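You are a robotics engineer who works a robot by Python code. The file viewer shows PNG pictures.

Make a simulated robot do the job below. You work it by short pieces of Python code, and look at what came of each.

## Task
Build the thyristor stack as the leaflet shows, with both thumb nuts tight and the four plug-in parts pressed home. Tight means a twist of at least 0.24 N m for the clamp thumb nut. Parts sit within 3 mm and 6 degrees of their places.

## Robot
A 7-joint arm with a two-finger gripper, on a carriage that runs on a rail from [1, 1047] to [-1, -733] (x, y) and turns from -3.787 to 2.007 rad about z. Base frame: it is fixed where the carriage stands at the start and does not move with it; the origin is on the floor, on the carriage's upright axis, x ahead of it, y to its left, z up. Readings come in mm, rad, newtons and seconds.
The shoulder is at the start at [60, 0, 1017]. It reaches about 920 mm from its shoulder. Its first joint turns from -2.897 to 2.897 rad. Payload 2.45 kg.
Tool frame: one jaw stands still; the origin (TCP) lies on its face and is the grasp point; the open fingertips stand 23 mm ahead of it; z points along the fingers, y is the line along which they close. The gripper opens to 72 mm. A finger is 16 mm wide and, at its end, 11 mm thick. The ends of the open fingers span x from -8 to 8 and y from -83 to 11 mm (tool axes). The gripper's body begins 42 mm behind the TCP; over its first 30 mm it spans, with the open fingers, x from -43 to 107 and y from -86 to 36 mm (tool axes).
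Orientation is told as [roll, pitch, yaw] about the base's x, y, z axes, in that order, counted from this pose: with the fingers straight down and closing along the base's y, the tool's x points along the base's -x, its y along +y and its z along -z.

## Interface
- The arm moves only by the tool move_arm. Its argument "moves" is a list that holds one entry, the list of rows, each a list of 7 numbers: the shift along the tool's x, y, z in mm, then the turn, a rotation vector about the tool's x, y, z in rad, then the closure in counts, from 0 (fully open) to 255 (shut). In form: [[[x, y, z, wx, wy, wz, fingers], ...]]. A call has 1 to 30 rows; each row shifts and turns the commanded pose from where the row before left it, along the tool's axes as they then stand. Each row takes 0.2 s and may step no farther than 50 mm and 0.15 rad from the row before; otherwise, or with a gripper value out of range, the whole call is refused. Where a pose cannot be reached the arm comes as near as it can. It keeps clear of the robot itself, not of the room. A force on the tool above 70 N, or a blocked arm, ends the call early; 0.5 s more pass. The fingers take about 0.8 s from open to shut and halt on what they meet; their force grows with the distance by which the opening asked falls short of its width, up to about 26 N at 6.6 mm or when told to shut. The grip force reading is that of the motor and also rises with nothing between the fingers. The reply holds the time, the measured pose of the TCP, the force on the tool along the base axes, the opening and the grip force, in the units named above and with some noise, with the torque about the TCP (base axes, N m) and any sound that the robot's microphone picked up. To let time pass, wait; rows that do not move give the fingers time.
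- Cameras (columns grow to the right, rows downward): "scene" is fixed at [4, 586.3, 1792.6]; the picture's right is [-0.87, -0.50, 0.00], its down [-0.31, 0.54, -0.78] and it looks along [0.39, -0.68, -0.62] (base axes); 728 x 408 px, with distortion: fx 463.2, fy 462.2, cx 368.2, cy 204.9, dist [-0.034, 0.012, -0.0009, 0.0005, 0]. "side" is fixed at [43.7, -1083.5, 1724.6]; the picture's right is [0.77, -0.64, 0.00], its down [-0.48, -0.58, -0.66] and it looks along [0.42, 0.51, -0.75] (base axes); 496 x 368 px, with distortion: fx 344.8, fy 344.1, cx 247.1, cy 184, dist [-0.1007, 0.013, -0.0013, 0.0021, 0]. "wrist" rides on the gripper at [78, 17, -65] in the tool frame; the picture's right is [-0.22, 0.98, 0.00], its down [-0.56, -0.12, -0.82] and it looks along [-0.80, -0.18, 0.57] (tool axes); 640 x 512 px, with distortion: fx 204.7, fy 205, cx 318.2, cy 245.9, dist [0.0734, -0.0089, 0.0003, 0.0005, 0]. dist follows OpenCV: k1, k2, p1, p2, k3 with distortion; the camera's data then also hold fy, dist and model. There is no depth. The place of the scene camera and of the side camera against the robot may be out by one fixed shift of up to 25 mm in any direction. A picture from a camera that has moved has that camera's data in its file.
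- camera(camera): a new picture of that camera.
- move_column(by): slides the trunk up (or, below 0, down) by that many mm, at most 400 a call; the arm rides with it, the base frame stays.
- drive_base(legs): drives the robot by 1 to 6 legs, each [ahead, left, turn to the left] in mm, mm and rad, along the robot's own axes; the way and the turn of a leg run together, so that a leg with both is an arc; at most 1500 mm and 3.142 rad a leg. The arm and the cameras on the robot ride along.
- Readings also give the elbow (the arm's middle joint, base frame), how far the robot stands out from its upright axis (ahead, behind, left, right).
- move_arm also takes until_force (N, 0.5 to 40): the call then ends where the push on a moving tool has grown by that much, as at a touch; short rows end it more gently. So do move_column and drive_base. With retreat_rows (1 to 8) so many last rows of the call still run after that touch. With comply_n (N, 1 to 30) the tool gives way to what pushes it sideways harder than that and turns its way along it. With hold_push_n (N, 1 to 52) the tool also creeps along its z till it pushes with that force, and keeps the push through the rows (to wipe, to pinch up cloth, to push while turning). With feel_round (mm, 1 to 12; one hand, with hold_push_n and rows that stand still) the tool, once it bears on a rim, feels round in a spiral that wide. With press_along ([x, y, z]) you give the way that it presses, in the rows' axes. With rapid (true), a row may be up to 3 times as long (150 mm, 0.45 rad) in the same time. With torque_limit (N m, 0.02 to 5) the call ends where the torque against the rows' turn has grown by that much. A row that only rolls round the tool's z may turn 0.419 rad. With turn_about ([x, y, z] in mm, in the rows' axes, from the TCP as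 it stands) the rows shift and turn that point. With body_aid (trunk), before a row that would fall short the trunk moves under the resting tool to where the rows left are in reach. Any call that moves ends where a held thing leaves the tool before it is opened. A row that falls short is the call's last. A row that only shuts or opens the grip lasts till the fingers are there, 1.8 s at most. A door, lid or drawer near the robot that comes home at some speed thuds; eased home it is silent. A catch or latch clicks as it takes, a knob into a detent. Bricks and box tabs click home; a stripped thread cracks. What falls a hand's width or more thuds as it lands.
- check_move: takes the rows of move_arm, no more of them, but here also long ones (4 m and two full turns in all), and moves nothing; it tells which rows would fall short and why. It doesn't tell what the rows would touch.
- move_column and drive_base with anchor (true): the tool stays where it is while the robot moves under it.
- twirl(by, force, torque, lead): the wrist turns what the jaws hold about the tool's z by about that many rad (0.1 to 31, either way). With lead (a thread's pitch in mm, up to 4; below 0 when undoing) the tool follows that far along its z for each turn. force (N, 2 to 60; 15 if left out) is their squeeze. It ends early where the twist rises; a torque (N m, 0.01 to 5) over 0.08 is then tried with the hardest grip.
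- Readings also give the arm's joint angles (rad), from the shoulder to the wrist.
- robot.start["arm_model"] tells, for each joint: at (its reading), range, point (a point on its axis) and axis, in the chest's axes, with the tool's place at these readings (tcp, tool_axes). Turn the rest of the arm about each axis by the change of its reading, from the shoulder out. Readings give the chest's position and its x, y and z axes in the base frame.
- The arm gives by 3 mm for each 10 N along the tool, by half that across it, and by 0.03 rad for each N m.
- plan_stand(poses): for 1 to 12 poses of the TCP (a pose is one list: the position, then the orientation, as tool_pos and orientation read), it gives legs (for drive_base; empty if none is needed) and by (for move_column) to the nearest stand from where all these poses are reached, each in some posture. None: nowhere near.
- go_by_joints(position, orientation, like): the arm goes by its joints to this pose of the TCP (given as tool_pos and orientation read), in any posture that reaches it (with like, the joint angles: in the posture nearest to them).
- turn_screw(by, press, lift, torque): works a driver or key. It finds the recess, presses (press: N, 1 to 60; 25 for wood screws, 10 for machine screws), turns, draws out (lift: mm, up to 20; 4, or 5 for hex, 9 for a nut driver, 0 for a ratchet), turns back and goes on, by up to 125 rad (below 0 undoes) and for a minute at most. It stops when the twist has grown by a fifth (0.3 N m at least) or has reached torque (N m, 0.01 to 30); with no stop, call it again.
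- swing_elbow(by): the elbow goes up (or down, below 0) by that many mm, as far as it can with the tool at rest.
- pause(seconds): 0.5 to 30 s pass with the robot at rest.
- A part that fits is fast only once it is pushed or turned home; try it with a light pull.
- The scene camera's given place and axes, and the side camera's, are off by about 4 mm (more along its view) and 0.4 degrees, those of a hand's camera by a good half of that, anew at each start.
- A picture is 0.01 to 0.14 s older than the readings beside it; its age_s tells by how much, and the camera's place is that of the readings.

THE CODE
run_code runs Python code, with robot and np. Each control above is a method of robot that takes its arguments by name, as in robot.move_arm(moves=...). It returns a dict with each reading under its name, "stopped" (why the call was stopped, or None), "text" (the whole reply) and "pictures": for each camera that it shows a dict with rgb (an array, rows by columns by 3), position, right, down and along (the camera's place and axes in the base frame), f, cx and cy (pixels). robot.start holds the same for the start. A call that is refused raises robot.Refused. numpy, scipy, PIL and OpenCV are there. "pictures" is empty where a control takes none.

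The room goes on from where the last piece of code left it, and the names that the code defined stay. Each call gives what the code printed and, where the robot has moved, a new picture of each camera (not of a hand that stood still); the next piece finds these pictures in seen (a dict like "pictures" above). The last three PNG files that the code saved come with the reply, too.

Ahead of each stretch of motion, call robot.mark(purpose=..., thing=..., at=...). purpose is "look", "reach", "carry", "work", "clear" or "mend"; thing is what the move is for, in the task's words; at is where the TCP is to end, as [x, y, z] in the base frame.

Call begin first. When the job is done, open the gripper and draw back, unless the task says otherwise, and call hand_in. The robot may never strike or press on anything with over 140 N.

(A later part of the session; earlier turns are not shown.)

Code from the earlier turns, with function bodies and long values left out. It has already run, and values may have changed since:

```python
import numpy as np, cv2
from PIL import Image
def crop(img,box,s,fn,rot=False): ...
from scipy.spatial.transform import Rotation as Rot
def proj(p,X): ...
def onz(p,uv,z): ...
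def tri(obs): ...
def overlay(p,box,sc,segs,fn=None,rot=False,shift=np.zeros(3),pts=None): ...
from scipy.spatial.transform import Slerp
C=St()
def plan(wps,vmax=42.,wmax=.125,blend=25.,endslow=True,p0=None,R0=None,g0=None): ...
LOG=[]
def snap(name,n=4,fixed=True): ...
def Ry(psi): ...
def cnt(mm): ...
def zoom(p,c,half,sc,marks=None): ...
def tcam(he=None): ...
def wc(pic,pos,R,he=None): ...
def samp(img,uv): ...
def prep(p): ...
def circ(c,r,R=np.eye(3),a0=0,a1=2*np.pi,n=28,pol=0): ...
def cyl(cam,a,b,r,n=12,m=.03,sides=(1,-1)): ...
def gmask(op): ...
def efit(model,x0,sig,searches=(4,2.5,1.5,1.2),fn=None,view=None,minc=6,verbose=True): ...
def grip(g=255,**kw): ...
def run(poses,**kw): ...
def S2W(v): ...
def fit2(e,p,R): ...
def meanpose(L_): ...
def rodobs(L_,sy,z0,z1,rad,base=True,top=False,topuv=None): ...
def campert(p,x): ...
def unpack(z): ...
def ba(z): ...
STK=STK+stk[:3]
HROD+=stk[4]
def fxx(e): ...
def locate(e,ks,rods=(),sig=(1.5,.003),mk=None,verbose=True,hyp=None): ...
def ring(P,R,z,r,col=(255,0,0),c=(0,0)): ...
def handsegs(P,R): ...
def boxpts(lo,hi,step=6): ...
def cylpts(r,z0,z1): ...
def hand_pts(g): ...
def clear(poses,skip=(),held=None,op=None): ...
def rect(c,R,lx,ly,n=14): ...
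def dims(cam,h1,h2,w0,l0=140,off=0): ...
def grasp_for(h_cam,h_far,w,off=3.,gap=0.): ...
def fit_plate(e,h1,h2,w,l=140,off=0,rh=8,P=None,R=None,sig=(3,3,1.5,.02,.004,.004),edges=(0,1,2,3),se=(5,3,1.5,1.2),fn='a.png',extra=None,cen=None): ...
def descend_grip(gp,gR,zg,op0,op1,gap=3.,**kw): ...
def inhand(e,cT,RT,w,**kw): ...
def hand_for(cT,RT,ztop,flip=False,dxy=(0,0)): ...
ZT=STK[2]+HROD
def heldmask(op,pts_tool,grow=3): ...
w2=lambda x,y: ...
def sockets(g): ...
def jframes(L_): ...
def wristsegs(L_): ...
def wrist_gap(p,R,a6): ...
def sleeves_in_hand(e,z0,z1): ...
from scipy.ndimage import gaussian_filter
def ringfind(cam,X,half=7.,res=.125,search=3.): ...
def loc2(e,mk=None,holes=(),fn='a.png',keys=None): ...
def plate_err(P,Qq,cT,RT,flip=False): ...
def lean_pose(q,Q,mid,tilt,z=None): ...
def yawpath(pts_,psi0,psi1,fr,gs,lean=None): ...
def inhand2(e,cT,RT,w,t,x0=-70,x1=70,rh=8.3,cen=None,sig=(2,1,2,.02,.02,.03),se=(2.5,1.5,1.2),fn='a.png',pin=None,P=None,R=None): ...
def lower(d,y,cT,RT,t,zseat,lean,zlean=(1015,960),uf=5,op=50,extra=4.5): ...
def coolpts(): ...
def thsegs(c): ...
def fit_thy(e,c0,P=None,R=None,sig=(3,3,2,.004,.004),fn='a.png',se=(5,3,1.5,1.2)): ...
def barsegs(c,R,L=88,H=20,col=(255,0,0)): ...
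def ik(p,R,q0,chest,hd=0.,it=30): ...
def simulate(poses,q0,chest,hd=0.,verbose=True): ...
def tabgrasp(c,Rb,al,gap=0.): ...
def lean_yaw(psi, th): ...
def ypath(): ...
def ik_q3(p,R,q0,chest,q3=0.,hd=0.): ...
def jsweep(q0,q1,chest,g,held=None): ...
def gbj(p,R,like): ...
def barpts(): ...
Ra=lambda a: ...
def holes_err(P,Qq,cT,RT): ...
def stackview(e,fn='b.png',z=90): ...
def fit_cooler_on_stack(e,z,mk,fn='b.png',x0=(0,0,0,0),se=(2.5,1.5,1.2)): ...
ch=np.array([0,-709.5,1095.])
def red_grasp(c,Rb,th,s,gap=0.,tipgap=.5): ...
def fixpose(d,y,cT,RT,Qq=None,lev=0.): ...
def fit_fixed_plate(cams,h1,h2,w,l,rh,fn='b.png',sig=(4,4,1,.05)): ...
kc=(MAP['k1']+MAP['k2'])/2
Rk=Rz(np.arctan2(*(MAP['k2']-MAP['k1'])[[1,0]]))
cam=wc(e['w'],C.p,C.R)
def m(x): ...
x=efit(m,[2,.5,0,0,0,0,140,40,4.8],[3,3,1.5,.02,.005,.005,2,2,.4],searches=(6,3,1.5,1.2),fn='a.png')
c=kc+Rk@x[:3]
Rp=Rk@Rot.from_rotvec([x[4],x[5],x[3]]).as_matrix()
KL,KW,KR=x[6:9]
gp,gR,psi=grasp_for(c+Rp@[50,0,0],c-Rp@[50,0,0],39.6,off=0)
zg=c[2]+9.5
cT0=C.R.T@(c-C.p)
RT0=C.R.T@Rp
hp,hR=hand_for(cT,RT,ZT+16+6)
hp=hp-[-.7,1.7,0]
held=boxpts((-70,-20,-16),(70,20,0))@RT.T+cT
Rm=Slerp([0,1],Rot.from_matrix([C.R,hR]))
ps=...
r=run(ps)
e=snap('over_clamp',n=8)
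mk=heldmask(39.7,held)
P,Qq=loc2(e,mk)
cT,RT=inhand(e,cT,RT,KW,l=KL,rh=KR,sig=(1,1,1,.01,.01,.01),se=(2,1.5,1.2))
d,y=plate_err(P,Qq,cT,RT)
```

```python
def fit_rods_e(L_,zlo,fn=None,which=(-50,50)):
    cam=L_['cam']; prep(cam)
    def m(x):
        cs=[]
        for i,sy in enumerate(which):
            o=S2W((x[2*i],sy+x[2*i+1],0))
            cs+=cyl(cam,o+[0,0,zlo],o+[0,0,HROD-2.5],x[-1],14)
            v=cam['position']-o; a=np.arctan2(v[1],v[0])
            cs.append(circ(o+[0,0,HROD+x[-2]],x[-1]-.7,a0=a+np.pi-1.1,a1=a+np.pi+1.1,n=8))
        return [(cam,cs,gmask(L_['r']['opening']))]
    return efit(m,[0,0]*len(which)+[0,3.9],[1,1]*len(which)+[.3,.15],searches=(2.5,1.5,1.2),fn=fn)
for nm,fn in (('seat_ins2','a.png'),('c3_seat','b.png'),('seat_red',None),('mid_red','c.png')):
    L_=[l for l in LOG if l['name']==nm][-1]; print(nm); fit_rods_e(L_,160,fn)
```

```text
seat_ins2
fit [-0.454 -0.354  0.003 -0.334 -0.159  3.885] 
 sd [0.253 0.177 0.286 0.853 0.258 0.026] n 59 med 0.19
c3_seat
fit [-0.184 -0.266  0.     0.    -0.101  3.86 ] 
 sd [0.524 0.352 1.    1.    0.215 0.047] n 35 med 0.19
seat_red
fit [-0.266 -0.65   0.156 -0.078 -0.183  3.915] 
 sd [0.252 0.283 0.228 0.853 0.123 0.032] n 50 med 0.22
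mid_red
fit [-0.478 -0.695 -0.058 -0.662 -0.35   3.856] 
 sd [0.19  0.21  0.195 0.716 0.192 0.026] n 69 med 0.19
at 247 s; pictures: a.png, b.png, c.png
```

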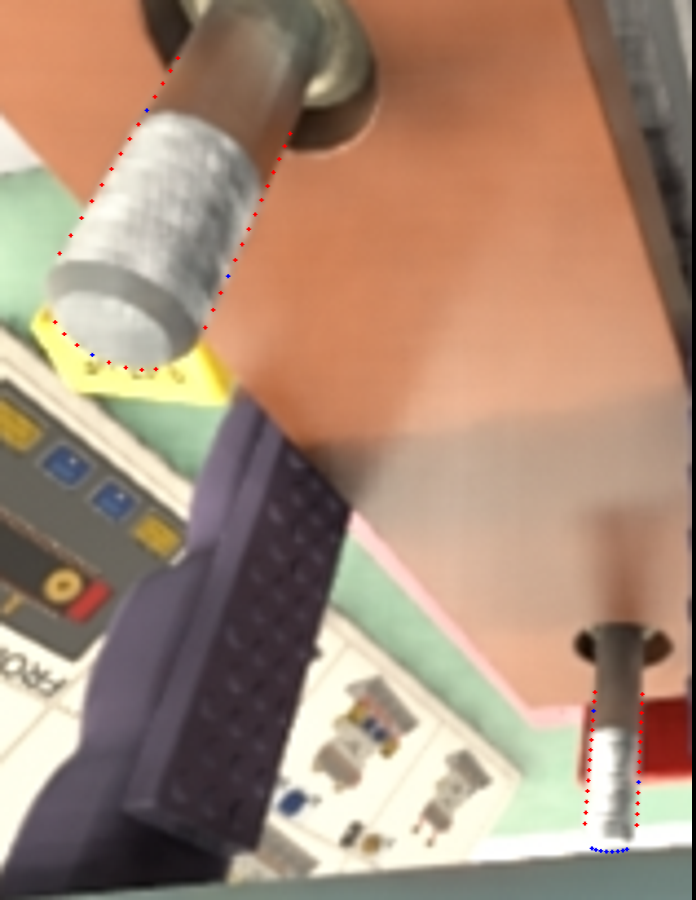

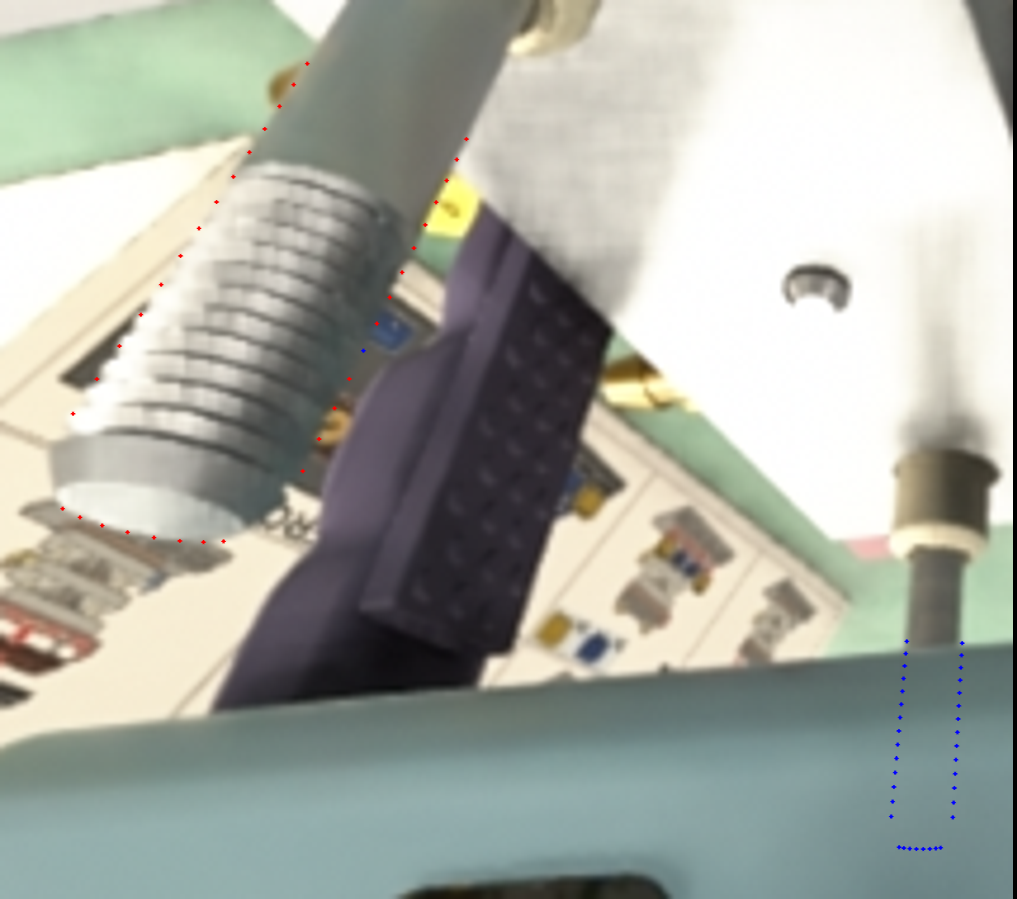

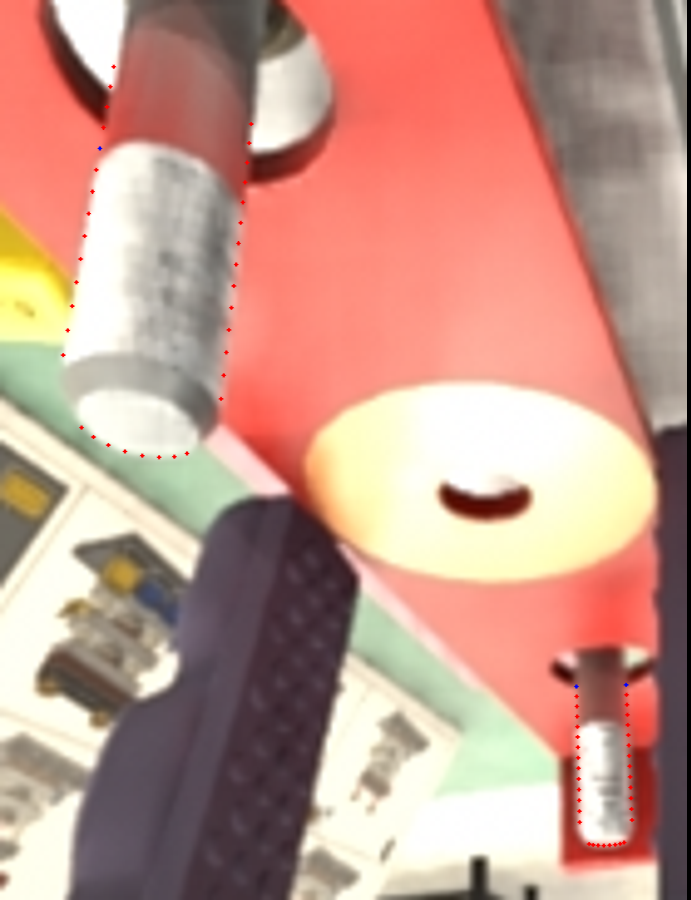

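```python
RD=np.array([-.16,-.4,0]); RYW=-.0035
qb,Qb=fixpose(d-RD,y-RYW,cT,RT,Qq,.7)
robot.mark(purpose='carry',thing='clamp bar',at=[qb[0],qb[1],C.p[2]-39])
r=run([(qb+[0,0,-3],Qb,255)])
e=snap('over_clamp2',n=8); P,Qq=loc2(e,mk)
d,y=plate_err(P,Qq,cT,RT); print('bottom vs rods',(P+Qq@(cT+RT@[0,0,-16])-STK-RD),y-RYW)
```

```text
t 248.0 pos [468.2, -442.4, 1074.7] ori [0.0, 0.004, 1.546] F [-0.2, 0.6, -6.3]  T [0.04, 0.17, -0.02] open 39.7 gf 25.4 stop: None
   err [0.102 0.76  0.376] [0.0004 0.0017 0.0007] q [-0.564, 0.469, 0.014, 1.822, -0.279, 0.993, -1.22]
cam in tool [ 76.938  18.205 -65.493] [ 0.0029  0.0015 -0.0021]
n 6 res px [0.   0.13 0.04 0.05 0.09 0.07] sd [0.38  0.35  0.452]
located [ 467.168 -441.136 1074.708] minus cmd [-0.931  2.025  0.384] [0.    0.001 0.003]
plate vs stack [  0.703   0.338 204.903] yaw err -0.0041 normal [0.002 0.003 1.   ]
bottom vs rods [  0.826   0.686 188.903] -0.0005552262761639479
at 248 s; pictures: scene, wrist, side
```

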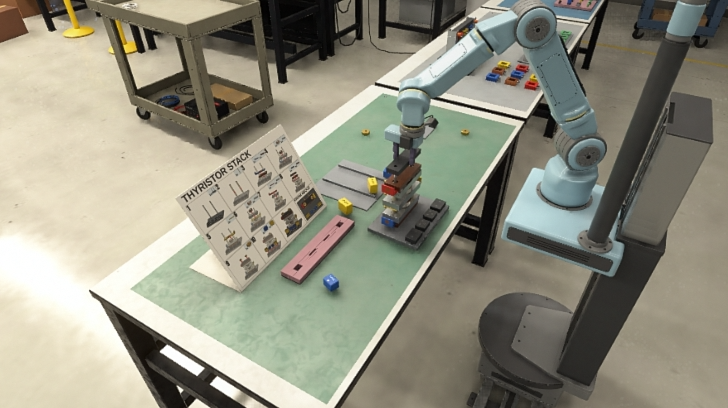

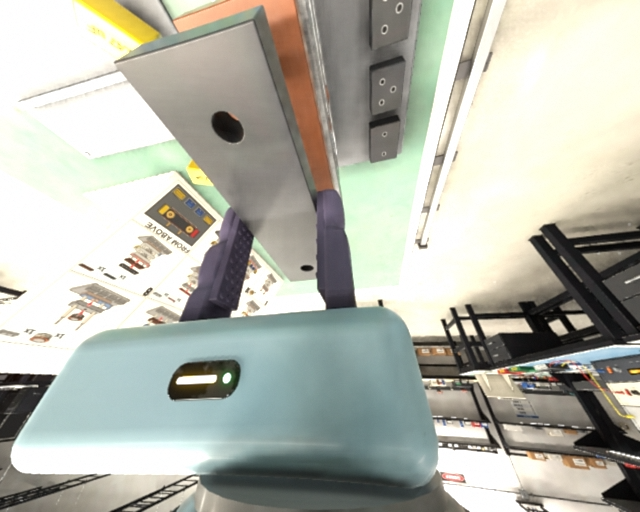

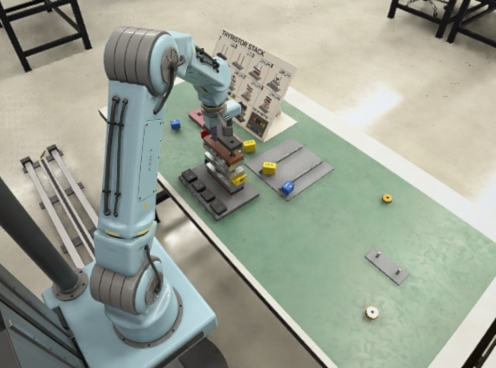

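```python
b=C.p+[-.6,-.55,0]; z0=C.p[2]; zseat=z0-(d[2]-168)
ps=[(np.r_[b[:2],z],C.R.copy(),255) for z in (z0-1.2,z0-3,z0-5,z0-8,z0-13,z0-22,zseat+6,zseat+3,zseat+1,zseat-1,zseat-3,zseat-5)]
r=run(ps,until_force=9)
e=snap('seat_clamp',n=6); P,Qq=loc2(e,mk)
cT,RT=inhand(e,cT,RT,KW,l=KL,rh=KR,sig=(1,1,1,.01,.01,.01),se=(2,1.5,1.2))
d,y=plate_err(P,Qq,cT,RT)
```

```text
t 251.4 pos [467.5, -444.0, 1037.0] ori [-0.004, 0.002, 1.547] F [0.1, 0.2, -5.5]  T [0.01, 0.05, 0.02] open 39.7 gf 26.1 stop: stopped in row 12: the force on the tool changed by as much as was asked; the commanded pose now lies on the row's line, as far along as the tool got
   >> ['']
   cmd now [ 467.498 -443.71  1037.   ]
cam in tool [ 76.965  17.012 -66.115] [ 0.0012  0.0034 -0.0017]
n 6 res px [0.14 0.02 0.03 0.11 0.15 0.06] sd [0.331 0.293 0.416]
located [ 466.669 -441.732 1037.582] minus cmd [-0.829  1.978  0.582] [ 0.001 -0.002  0.003]
fit [ 0.288 -0.641  1.291  0.003 -0.014  0.005 -0.321] 
 sd [0.031 0.057 0.086 0.001 0.003 0.001 0.034] n 96 med 0.09
centre [ 486.632 -445.008 1028.656] yaw -1.5925 normal [ 0.014 -0.002  1.   ] in tool [  0.774 -19.147   8.38 ]
plate vs stack [ -0.418  -0.513 169.122] yaw err -0.001 normal [ 0.012 -0.003  1.   ]
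at 251 s; pictures: scene, wrist, side, a.png
```

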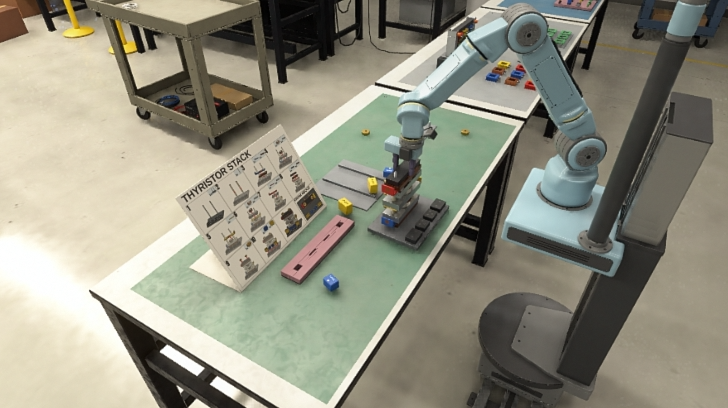

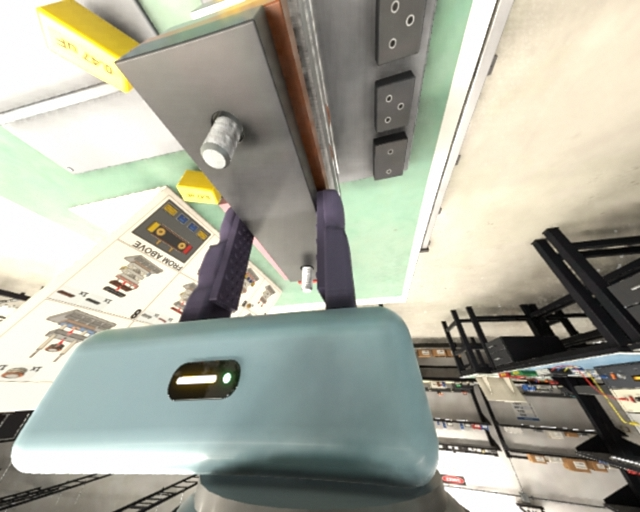

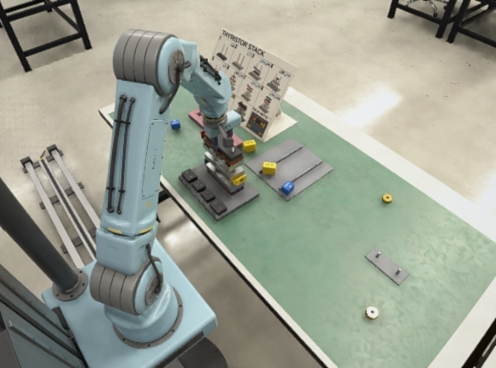

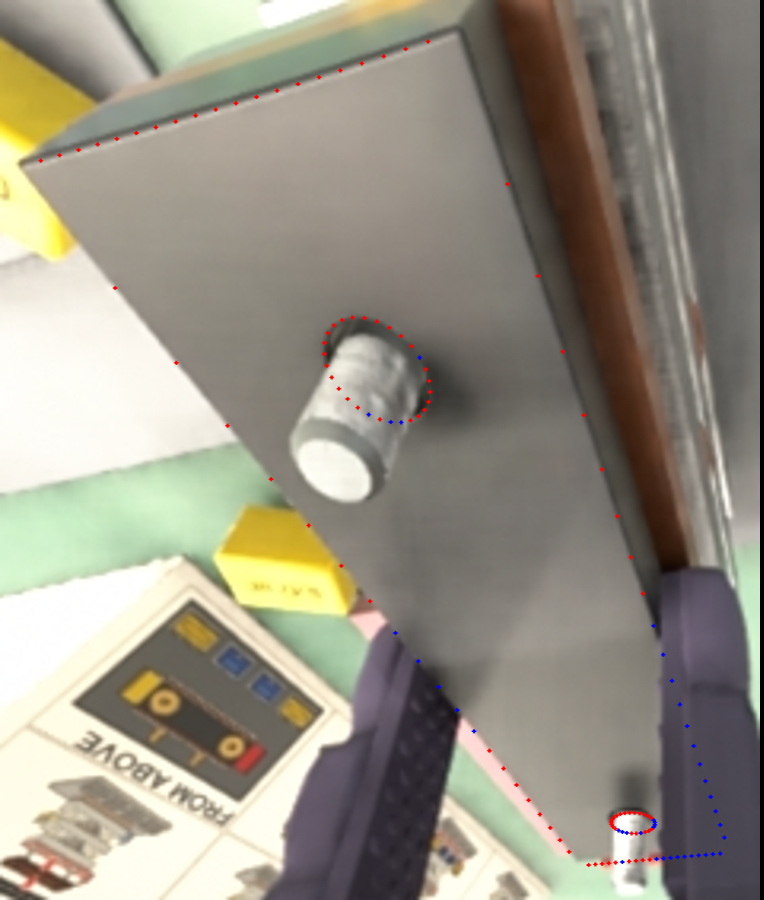

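```python
getL=lambda nm:[l for l in LOG if l['name']==nm][-1]
# thread profile along the rod's near side
for nm in ('thy2seat','c3_seat','seat_red'):
    L_=getL(nm); cam=L_['cam']; o=S2W((-.35,-50.45,0)); v=cam['position']-o; v[2]=0; v/=np.linalg.norm(v)
    zz=np.arange(160,187,.05); X=o+v*3.8+zz[:,None]*np.array([0,0,1.])
    I=samp(prep(cam),proj(cam,X)).mean(-1); I0=I-gaussian_filter(I,16)
    from scipy.signal import find_peaks
    pk,_=find_peaks(-I0,prominence=5); print(nm,np.round(zz[pk],2),np.round(np.diff(zz[pk]),2))
ims=[]
s_,d_=fxx(LOG[-1])
for X in ([504,-1043,852],[847.5,-838.7,852]):
    for cam in (s_,d_): ims.append(zoom(cam,proj(cam,X)[0],14,14))
L_=getL('lift_red'); ims2=[zoom(L_['w'],(208,247),20,10)]; L_=getL('at_red'); 
L_=getL('pre_red'); ims2.append(zoom(L_['w'],(198,236),20,10))
Image.fromarray(np.hstack(ims)).save('a.png'); Image.fromarray(np.hstack(ims2)).save('b.png')
L_=getL('over_red'); crop(L_['w']['rgb'],(0,120,290,340),5,'c.png',rot=True)
```

```text
thy2seat [168.65 169.75 171.   172.25 173.5  174.7  175.95 177.15 178.3  179.55 180.75 182.   183.5 ] [1.1  1.25 1.25 1.25 1.2  1.25 1.2  1.15 1.25 1.2  1.25 1.5 ]
c3_seat [168.85 170.25 171.45 172.75 173.95 175.1  176.4  177.65 178.9  180.1  181.3  182.55 183.8  185.5 ] [1.4  1.2  1.3  1.2  1.15 1.3  1.25 1.25 1.2  1.2  1.25 1.25 1.7 ]
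seat_red [169.8  171.3  172.4  173.8  174.85 176.15 177.4  178.7  179.9  181.1  182.35 183.7  186.05] [1.5  1.1  1.4  1.05 1.3  1.25 1.3  1.2  1.2  1.25 1.35 2.35]
at 251 s; pictures: a.png, b.png, c.png
```

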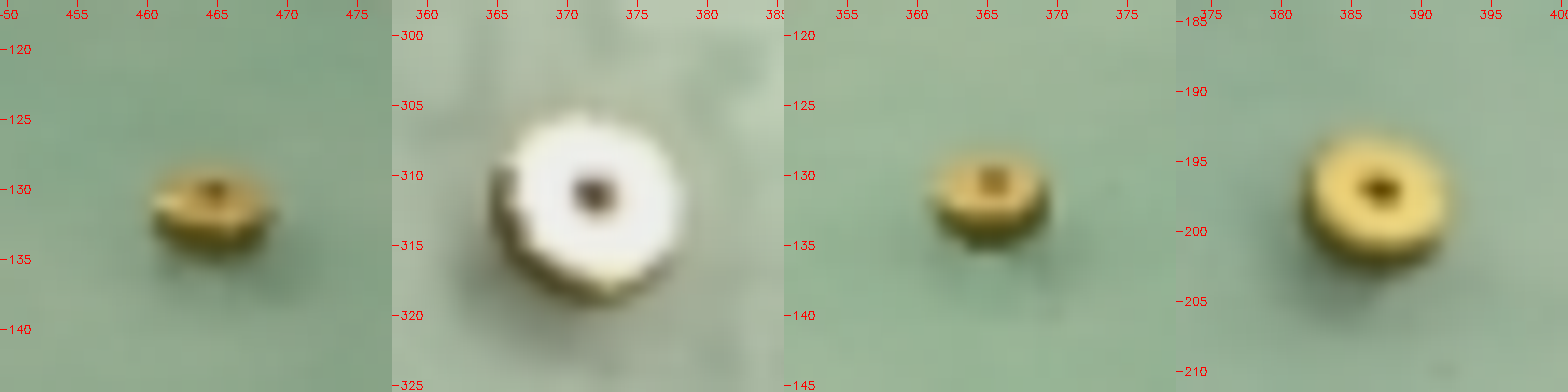

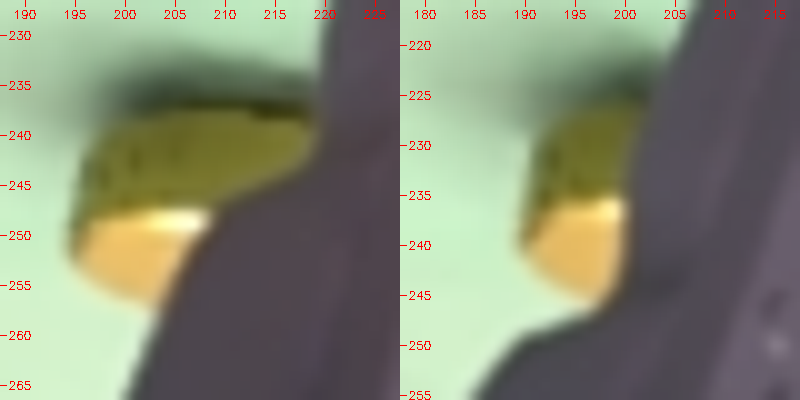

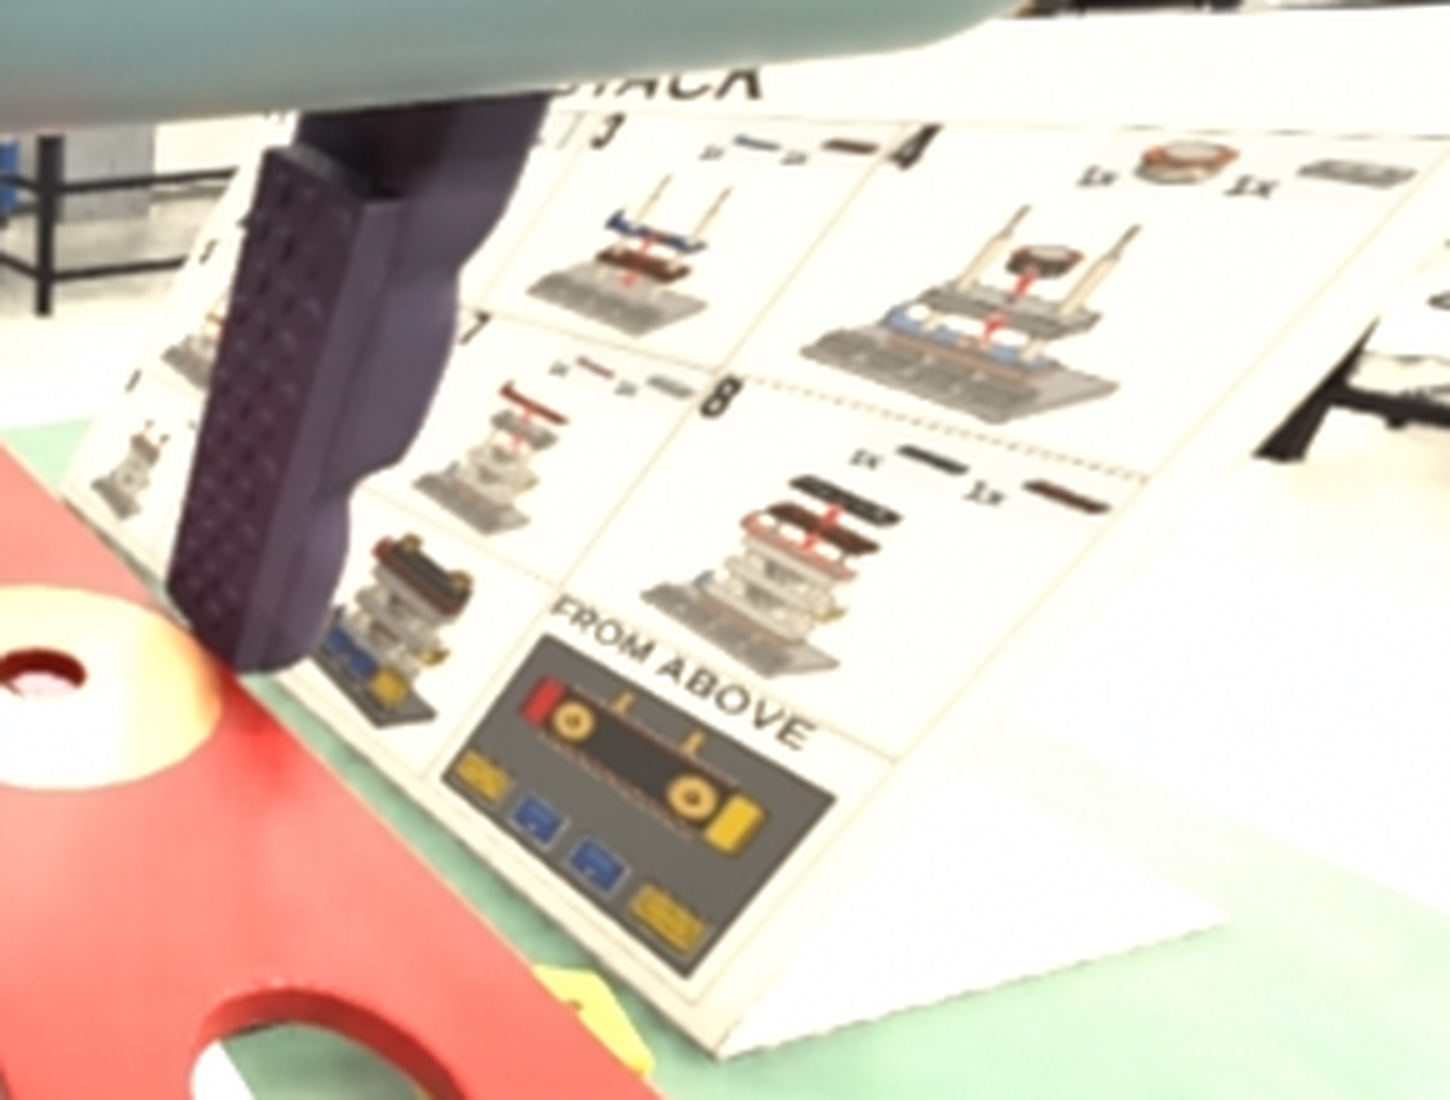

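```python
N1,er=tri([(s_,np.array([464.8,130.6])),(d_,np.array([372,311.4]))]); N2,er2=tri([(s_,np.array([365.3,130.4])),(d_,np.array([387.1,197.0]))]); print(N1,er,N2,er2)
N1=onz(d_,np.array([372,311.4]),856); N2=onz(d_,np.array([387.1,197.0]),856); print(N1,N2)
gR=Ry(1.0); pre=N1+gR@[0,15+5,0]+[0,0,12+38]
p0=C.p+[-2,0,1.5]
ps=[(C.p.copy(),C.R.copy(),cnt(45)),(C.p+[-1,0,.5],C.R.copy(),cnt(47)),(p0,C.R.copy(),cnt(47))]
Rm=Slerp([0,1],Rot.from_matrix([C.R,gR]))
ps+=plan([(np.r_[p0[:2],1090],None,cnt(47)),([468,-560,1088],Rm(.15).as_matrix(),cnt(47)),([485,-985,975],Rm(.92).as_matrix(),cnt(42)),(pre,gR,cnt(42))],p0=p0,R0=C.R,g0=cnt(47),vmax=45)
clear(ps); simulate(ps,C.last['joint angles'],ch); print(len(ps))
robot.mark(purpose='clear',thing='clamp bar',at=[p0[0],p0[1],1090])
r=run(ps[:3])
robot.mark(purpose='reach',thing='thumb nut',at=pre.tolist())
r=run(ps[3:])
e=snap('pre_nut1',n=6); cam=wc(e['w'],C.p,C.R); u=proj(cam,N1)[0]
overlay(cam,(int(u[0])-55,int(u[1])-55,int(u[0])+55,int(u[1])+55),9,ring(N1,np.eye(3),0,15)+ring(N1,np.eye(3),-8,15)+ring(N1,np.eye(3),0,4),fn='a.png');
```

```text
[  501.514 -1041.843   855.994] [0.2, 0.31] [ 847.589 -838.232  857.318] [0.0, 0.0]
[  502.416 -1041.821   856.   ] [ 848.795 -837.851  856.   ]
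clear: [(('fixed', 'rod'), 25.0), (('moving', 'rod'), 31.5), (('box', 'rod'), 37.5), (('body', 'rod'), 39.8), (('fixed', 'table'), 42.5)]
q end [ 0.55   0.838 -0.143  1.738  0.022  0.672 -1.982] min [-0.566  0.339 -0.161  1.738 -0.288  0.672 -1.982] max [ 0.55   0.838  0.021  2.102  0.022  1.023 -1.178] err 0.0 arm-rod 118.8 end 386.8
20
t 253.0 pos [464.7, -442.2, 1038.8] ori [-0.004, 0.001, 1.547] F [0.6, -0.3, 0.9]  T [-0.04, 0.0, 0.01] open 46.4 gf 0.0 stop: None
   err [-0.798  1.51   0.3  ] [ 0.0033 -0.0024  0.0017] q [-0.562, 0.517, 0.021, 1.869, -0.251, 0.876, -1.176]
t 256.9 pos [485.6, -1031.6, 903.8] ori [-0.003, -0.002, 1.003] F [-0.4, 0.5, 0.2]  T [0.06, 0.0, -0.01] open 42.5 gf 0.1 stop: None
   err [ 0.013 -0.585 -2.2  ] [ 0.0001 -0.0036  0.003 ] q [0.565, 0.845, -0.131, 1.733, 0.017, 0.663, -1.983]
cam in tool [ 78.162  15.81  -65.804] [ 0.0009  0.0004 -0.0039]
at 257 s; pictures: scene, wrist, side, a.png
```

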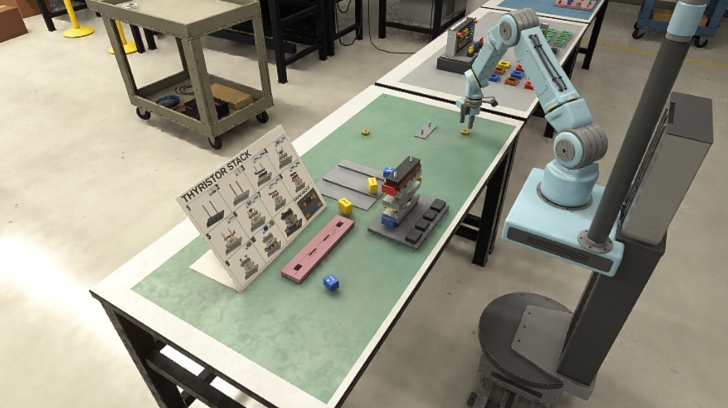

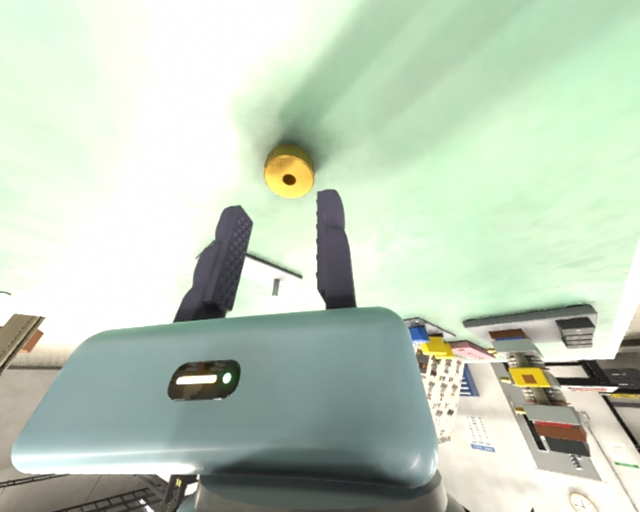

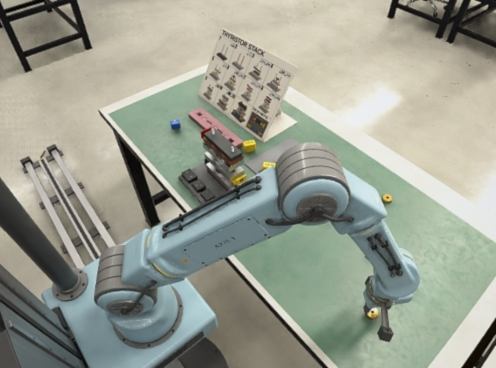

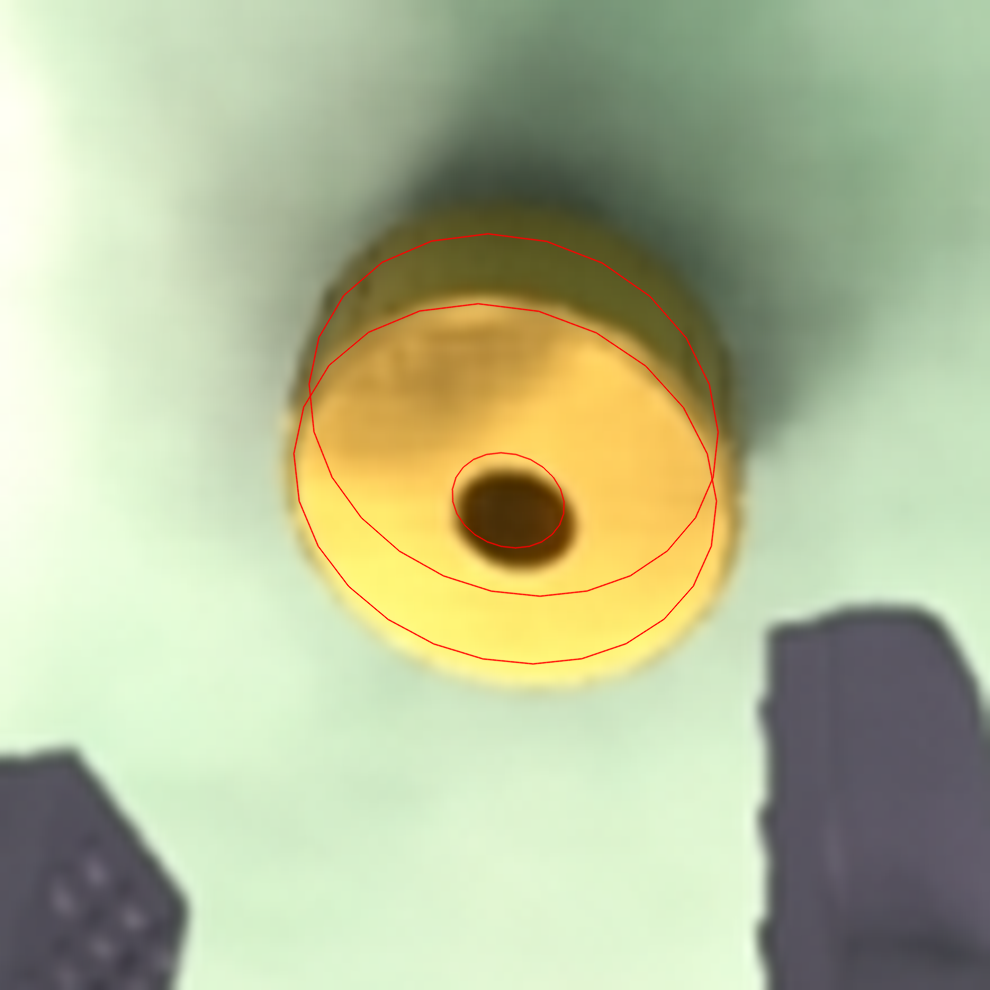

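```python
def nut_curves(cam,c,Rp,r,h,rb,topnear=True):
    v=Rp.T@(cam['position']-c); a=np.arctan2(v[1],v[0])
    cs=[circ(c,r-.15,Rp,a+1.5,a+2*np.pi-1.5,26),circ(c+Rp@[0,0,-h],r-.15,Rp,a-1.2,a+1.2,18),circ(c,rb,Rp,n=20)]
    if topnear: cs.append(circ(c,r-.3,Rp,a-1.1,a+1.1,16))
    return cs
def fit_nut(e,c0,P=None,R=None,r=16,h=11,rb=4.2,sig=(3,3,3,.003,.003,.01,1,.3),fn='a.png',se=(4,2.5,1.5,1.2),mk=None,Rp0=np.eye(3)):
    P=C.p if P is None else P; R=C.R if R is None else R
    prep(e['w']); cam=wc(e['w'],P,R); mk=gmask(e['r']['opening']) if mk is None else mk
    def m(x): return [(cam,nut_curves(cam,c0+x[:3],Rot.from_rotvec([x[3],x[4],0]).as_matrix()@Rp0,x[5],x[6],x[7]),mk)]
    x=efit(m,[0,0,0,0,0,r,h,rb],sig,searches=se,fn=fn,minc=4); c=c0+x[:3]; Rp=Rot.from_rotvec([x[3],x[4],0]).as_matrix()@Rp0
    print('nut top',c,'in tool',R.T@(c-P),'axis',Rp[:,2]); return c,Rp
c,Rp=fit_nut(e,N1+[0,0,2.5])
```

```text
fit [-2.139 -0.581  1.258 -0.     0.    16.    10.49   4.068] 
 sd [0.18  0.114 0.273 0.003 0.003 0.01  0.169 0.072] n 80 med 0.19
nut top [  500.277 -1042.402   859.758] in tool [  1.645 -18.514  46.242] axis [0. 0. 1.]
at 257 s; pictures: a.png
```

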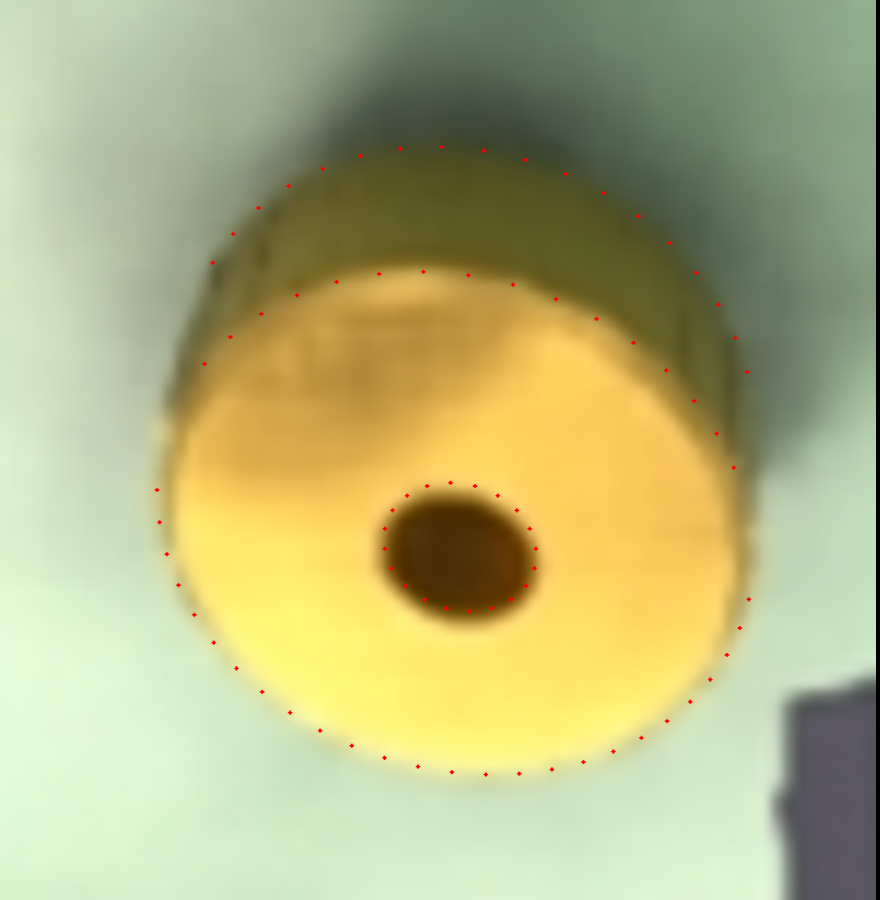

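```python
ePre=e; PPre=(C.p.copy(),C.R.copy())
gp=c+C.R@[0,16,0]; zg=c[2]+.7+10.5; ty=C.R[:,1]
robot.mark(purpose='reach',thing='thumb nut',at=[gp[0],gp[1],zg])
r=run([(np.r_[(gp+ty*4)[:2],z],C.R.copy(),cnt(41)) for z in (895,880,zg+2.5)])
e=snap('at_nut1',n=6)
def nut_curves(cam,c,Rp,r,h,rb,ch_=.8):
    """c = centre of the top face"""
    v=Rp.T@(cam['position']-c); a=np.arctan2(v[1],v[0]); rim=c+Rp@[0,0,-ch_]
    return [circ(rim,r-.15,Rp,a+1.5,a+2*np.pi-1.5,26),circ(c+Rp@[0,0,-h],r-.15,Rp,a-1.2,a+1.2,18),circ(c,rb,Rp,n=20),circ(rim,r-.3,Rp,a-1.1,a+1.1,16)]
prep(e['w']); c0=c+[0,0,.7]
def m(x):
    cA=wc(ePre['w'],*PPre); cB=wc(e['w'],C.p+x[7:10],C.R)
    return [(cm,nut_curves(cm,c0+x[:3],np.eye(3),x[3],x[4],x[5],x[6]),gmask(42)) for cm in (cA,cB)]
x=efit(m,[0,0,0,16,11.3,4.1,.8,0,0,0],[3,3,3,1,1,.3,.5,.5,.5,.5],searches=(4,2.5,1.5,1.2),fn='a.png',minc=4)
cB=c0+x[:3]-x[7:10]; print('in tool',C.R.T@(cB-C.p))
```

```text
t 257.8 pos [483.6, -1032.2, 874.1] ori [-0.006, -0.005, 0.998] F [0.4, -0.3, -0.2]  T [0.01, 0.0, -0.01] open 40.6 gf 0.2 stop: None
   err [ 0.153 -0.604  0.642] [ 0.001  -0.0078 -0.002 ] q [0.578, 0.902, -0.115, 1.735, 0.042, 0.592, -1.963]
cam in tool [ 77.44   15.387 -64.281] [-0.0022  0.0052 -0.0016]
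fit [ 1.781  1.133 -2.545 16.415 11.64   4.166  0.971  0.558  1.127  0.504] 
 sd [0.92  0.584 1.385 0.208 0.182 0.062 0.068 0.171 0.104 0.394] n 155 med 0.11
in tool [ -0.666 -21.026  16.05 ]
at 258 s; pictures: scene, wrist, side, a.png
```

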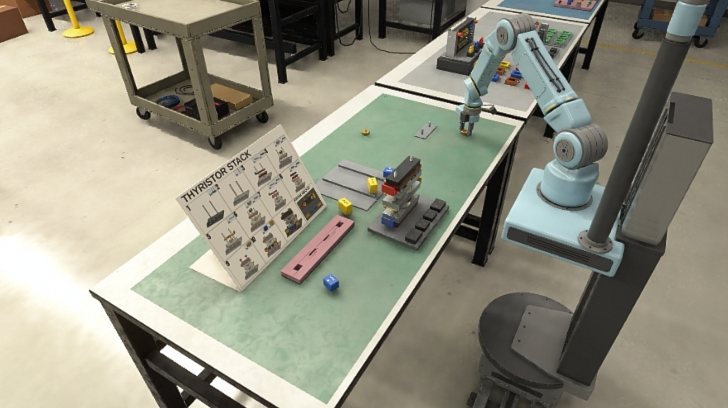

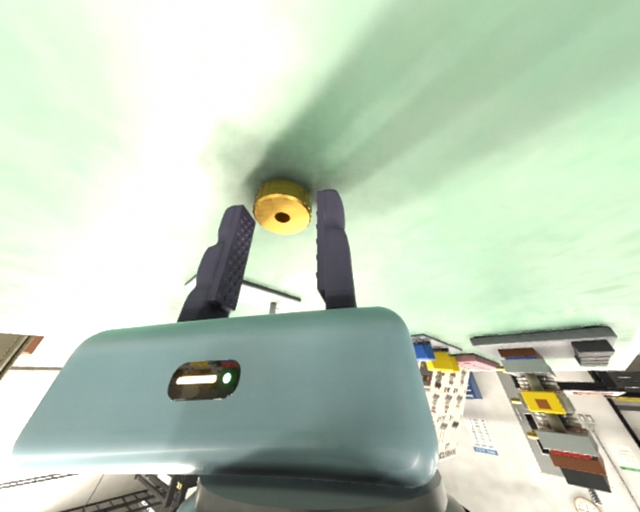

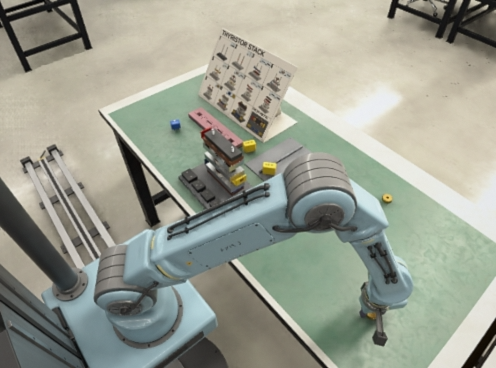

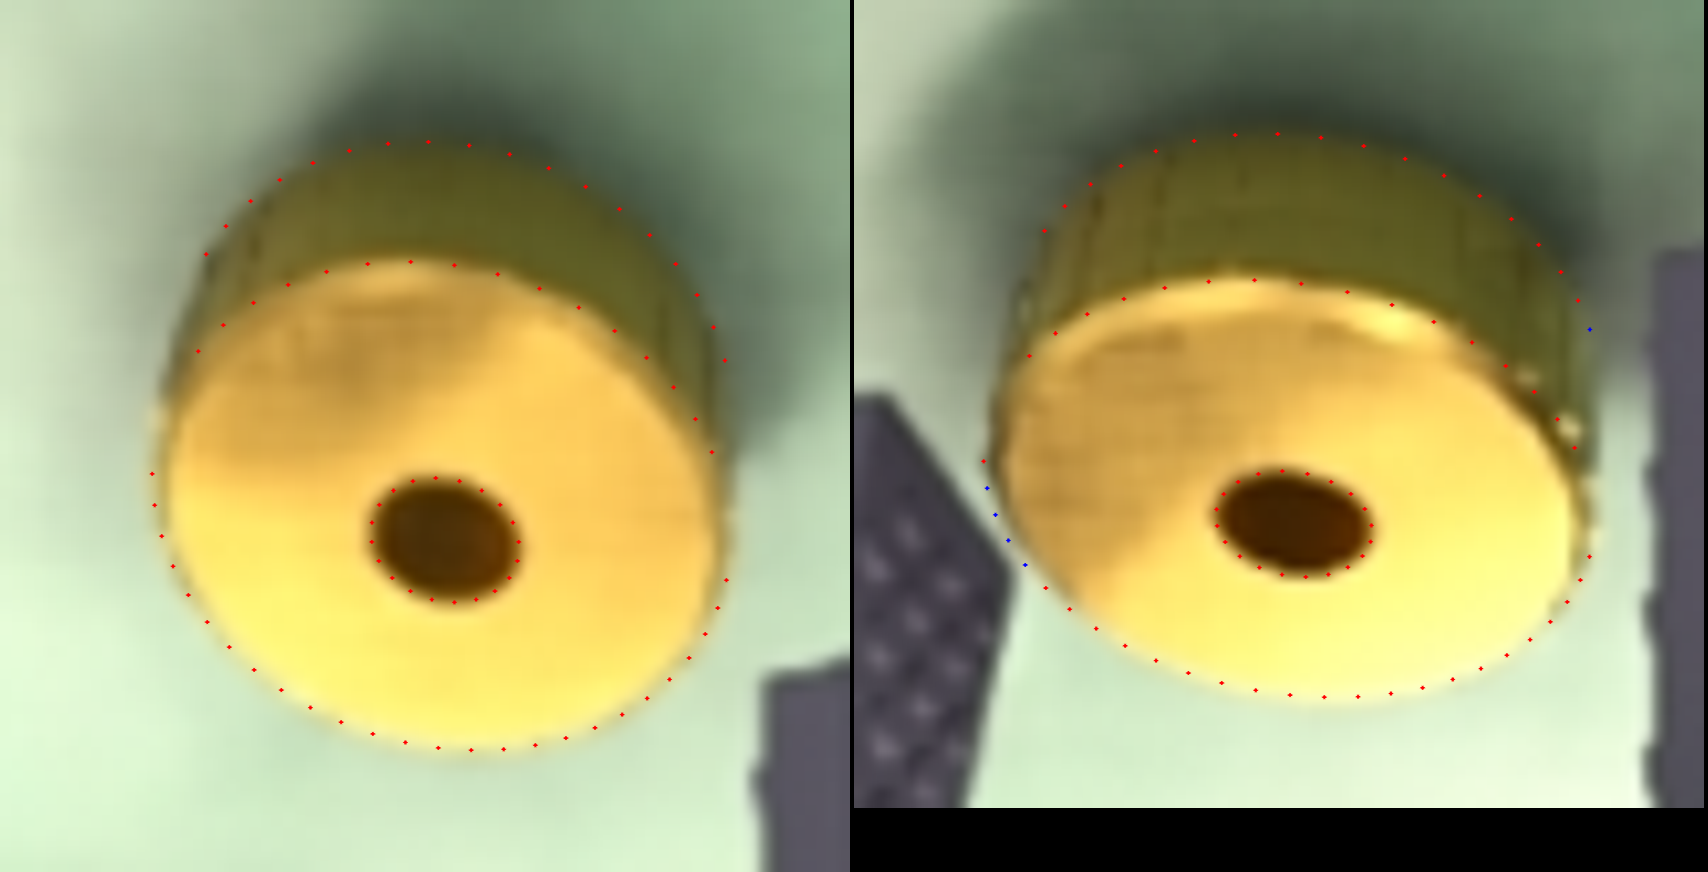

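```python
def fit_nut(e,cT,aT=(0,0,-1.),sig=(2,2,2,.01,.01),fn='a.png',se=(3,1.5,1.2),r=16.):
    """nut in the tool frame: top-face centre and axis"""
    prep(e['w']); t0=tcam(); cam=dict(e['w'],position=t0['position'],right=t0['right'],down=t0['down'],along=t0['along']); mk=gmask(e['r']['opening'])
    aT=np.array(aT,float); ey=np.array([0,-1.,0]); ey-=aT*(ey@aT); ey/=np.linalg.norm(ey); R0_=np.stack([np.cross(ey,aT),ey,aT],1)
    def pose(x): return cT+x[:3],R0_@Rot.from_rotvec([x[3],x[4],0]).as_matrix()
    x=efit(lambda x:[(cam,nut_curves(cam,*pose(x),r,11.35,4.06,.95),mk)],np.zeros(5),sig,searches=se,fn=fn,minc=4); c,Rp=pose(x); print('nut in tool',c,'axis',Rp[:,2]); return c,Rp[:,2]
cT,aT=fit_nut(e,np.array([1.3,-20.07,14.]),sig=(2,2,2,.003,.003))
tgt=C.p+C.R@(cT-[0,-16.1,10.5])
r=run([(tgt,C.R.copy(),cnt(37))]); r=grip(255)
e=snap('nut1_held',n=6); cT,aT=fit_nut(e,np.array([0,-16,10.5]))
```

```text
fit [ 0.12   0.036 -0.037 -0.001  0.002] 
 sd [0.144 0.076 0.165 0.003 0.003] n 73 med 0.11
nut in tool [  1.42  -20.034  13.963] axis [ 0.002 -0.001 -1.   ]
t 258.6 pos [486.8, -1034.8, 868.7] ori [-0.006, -0.005, 0.998] F [0.3, -0.9, -0.5]  T [0.0, 0.0, 0.02] open 36.8 gf 0.1 stop: None
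   err [ 0.81   0.116 -1.295] [ 0.001  -0.0078 -0.002 ] q [0.581, 0.916, -0.113, 1.719, 0.04, 0.595, -1.963]
t 259.4 pos [487.0, -1034.8, 868.9] ori [-0.006, -0.003, 0.998] F [-0.1, -0.5, 0.4] [0.44, -0.21, 0.41] T [-0.02, -0.04, -0.01] open 30.9 gf 26.2 stop: None
   err [ 1.01   0.116 -1.095] [-0.0007 -0.0067 -0.002 ] q [0.581, 0.915, -0.113, 1.719, 0.04, 0.593, -1.963]
cam in tool [ 78.1    18.239 -66.545] [ 0.0001  0.0027 -0.0031]
fit [ 0.612  1.398 -0.951 -0.003  0.008] 
 sd [0.186 0.097 0.204 0.006 0.004] n 58 med 0.12
nut in tool [  0.612 -14.602   9.549] axis [ 0.008 -0.003 -1.   ]
at 259 s; pictures: scene, wrist, side, a.png
```

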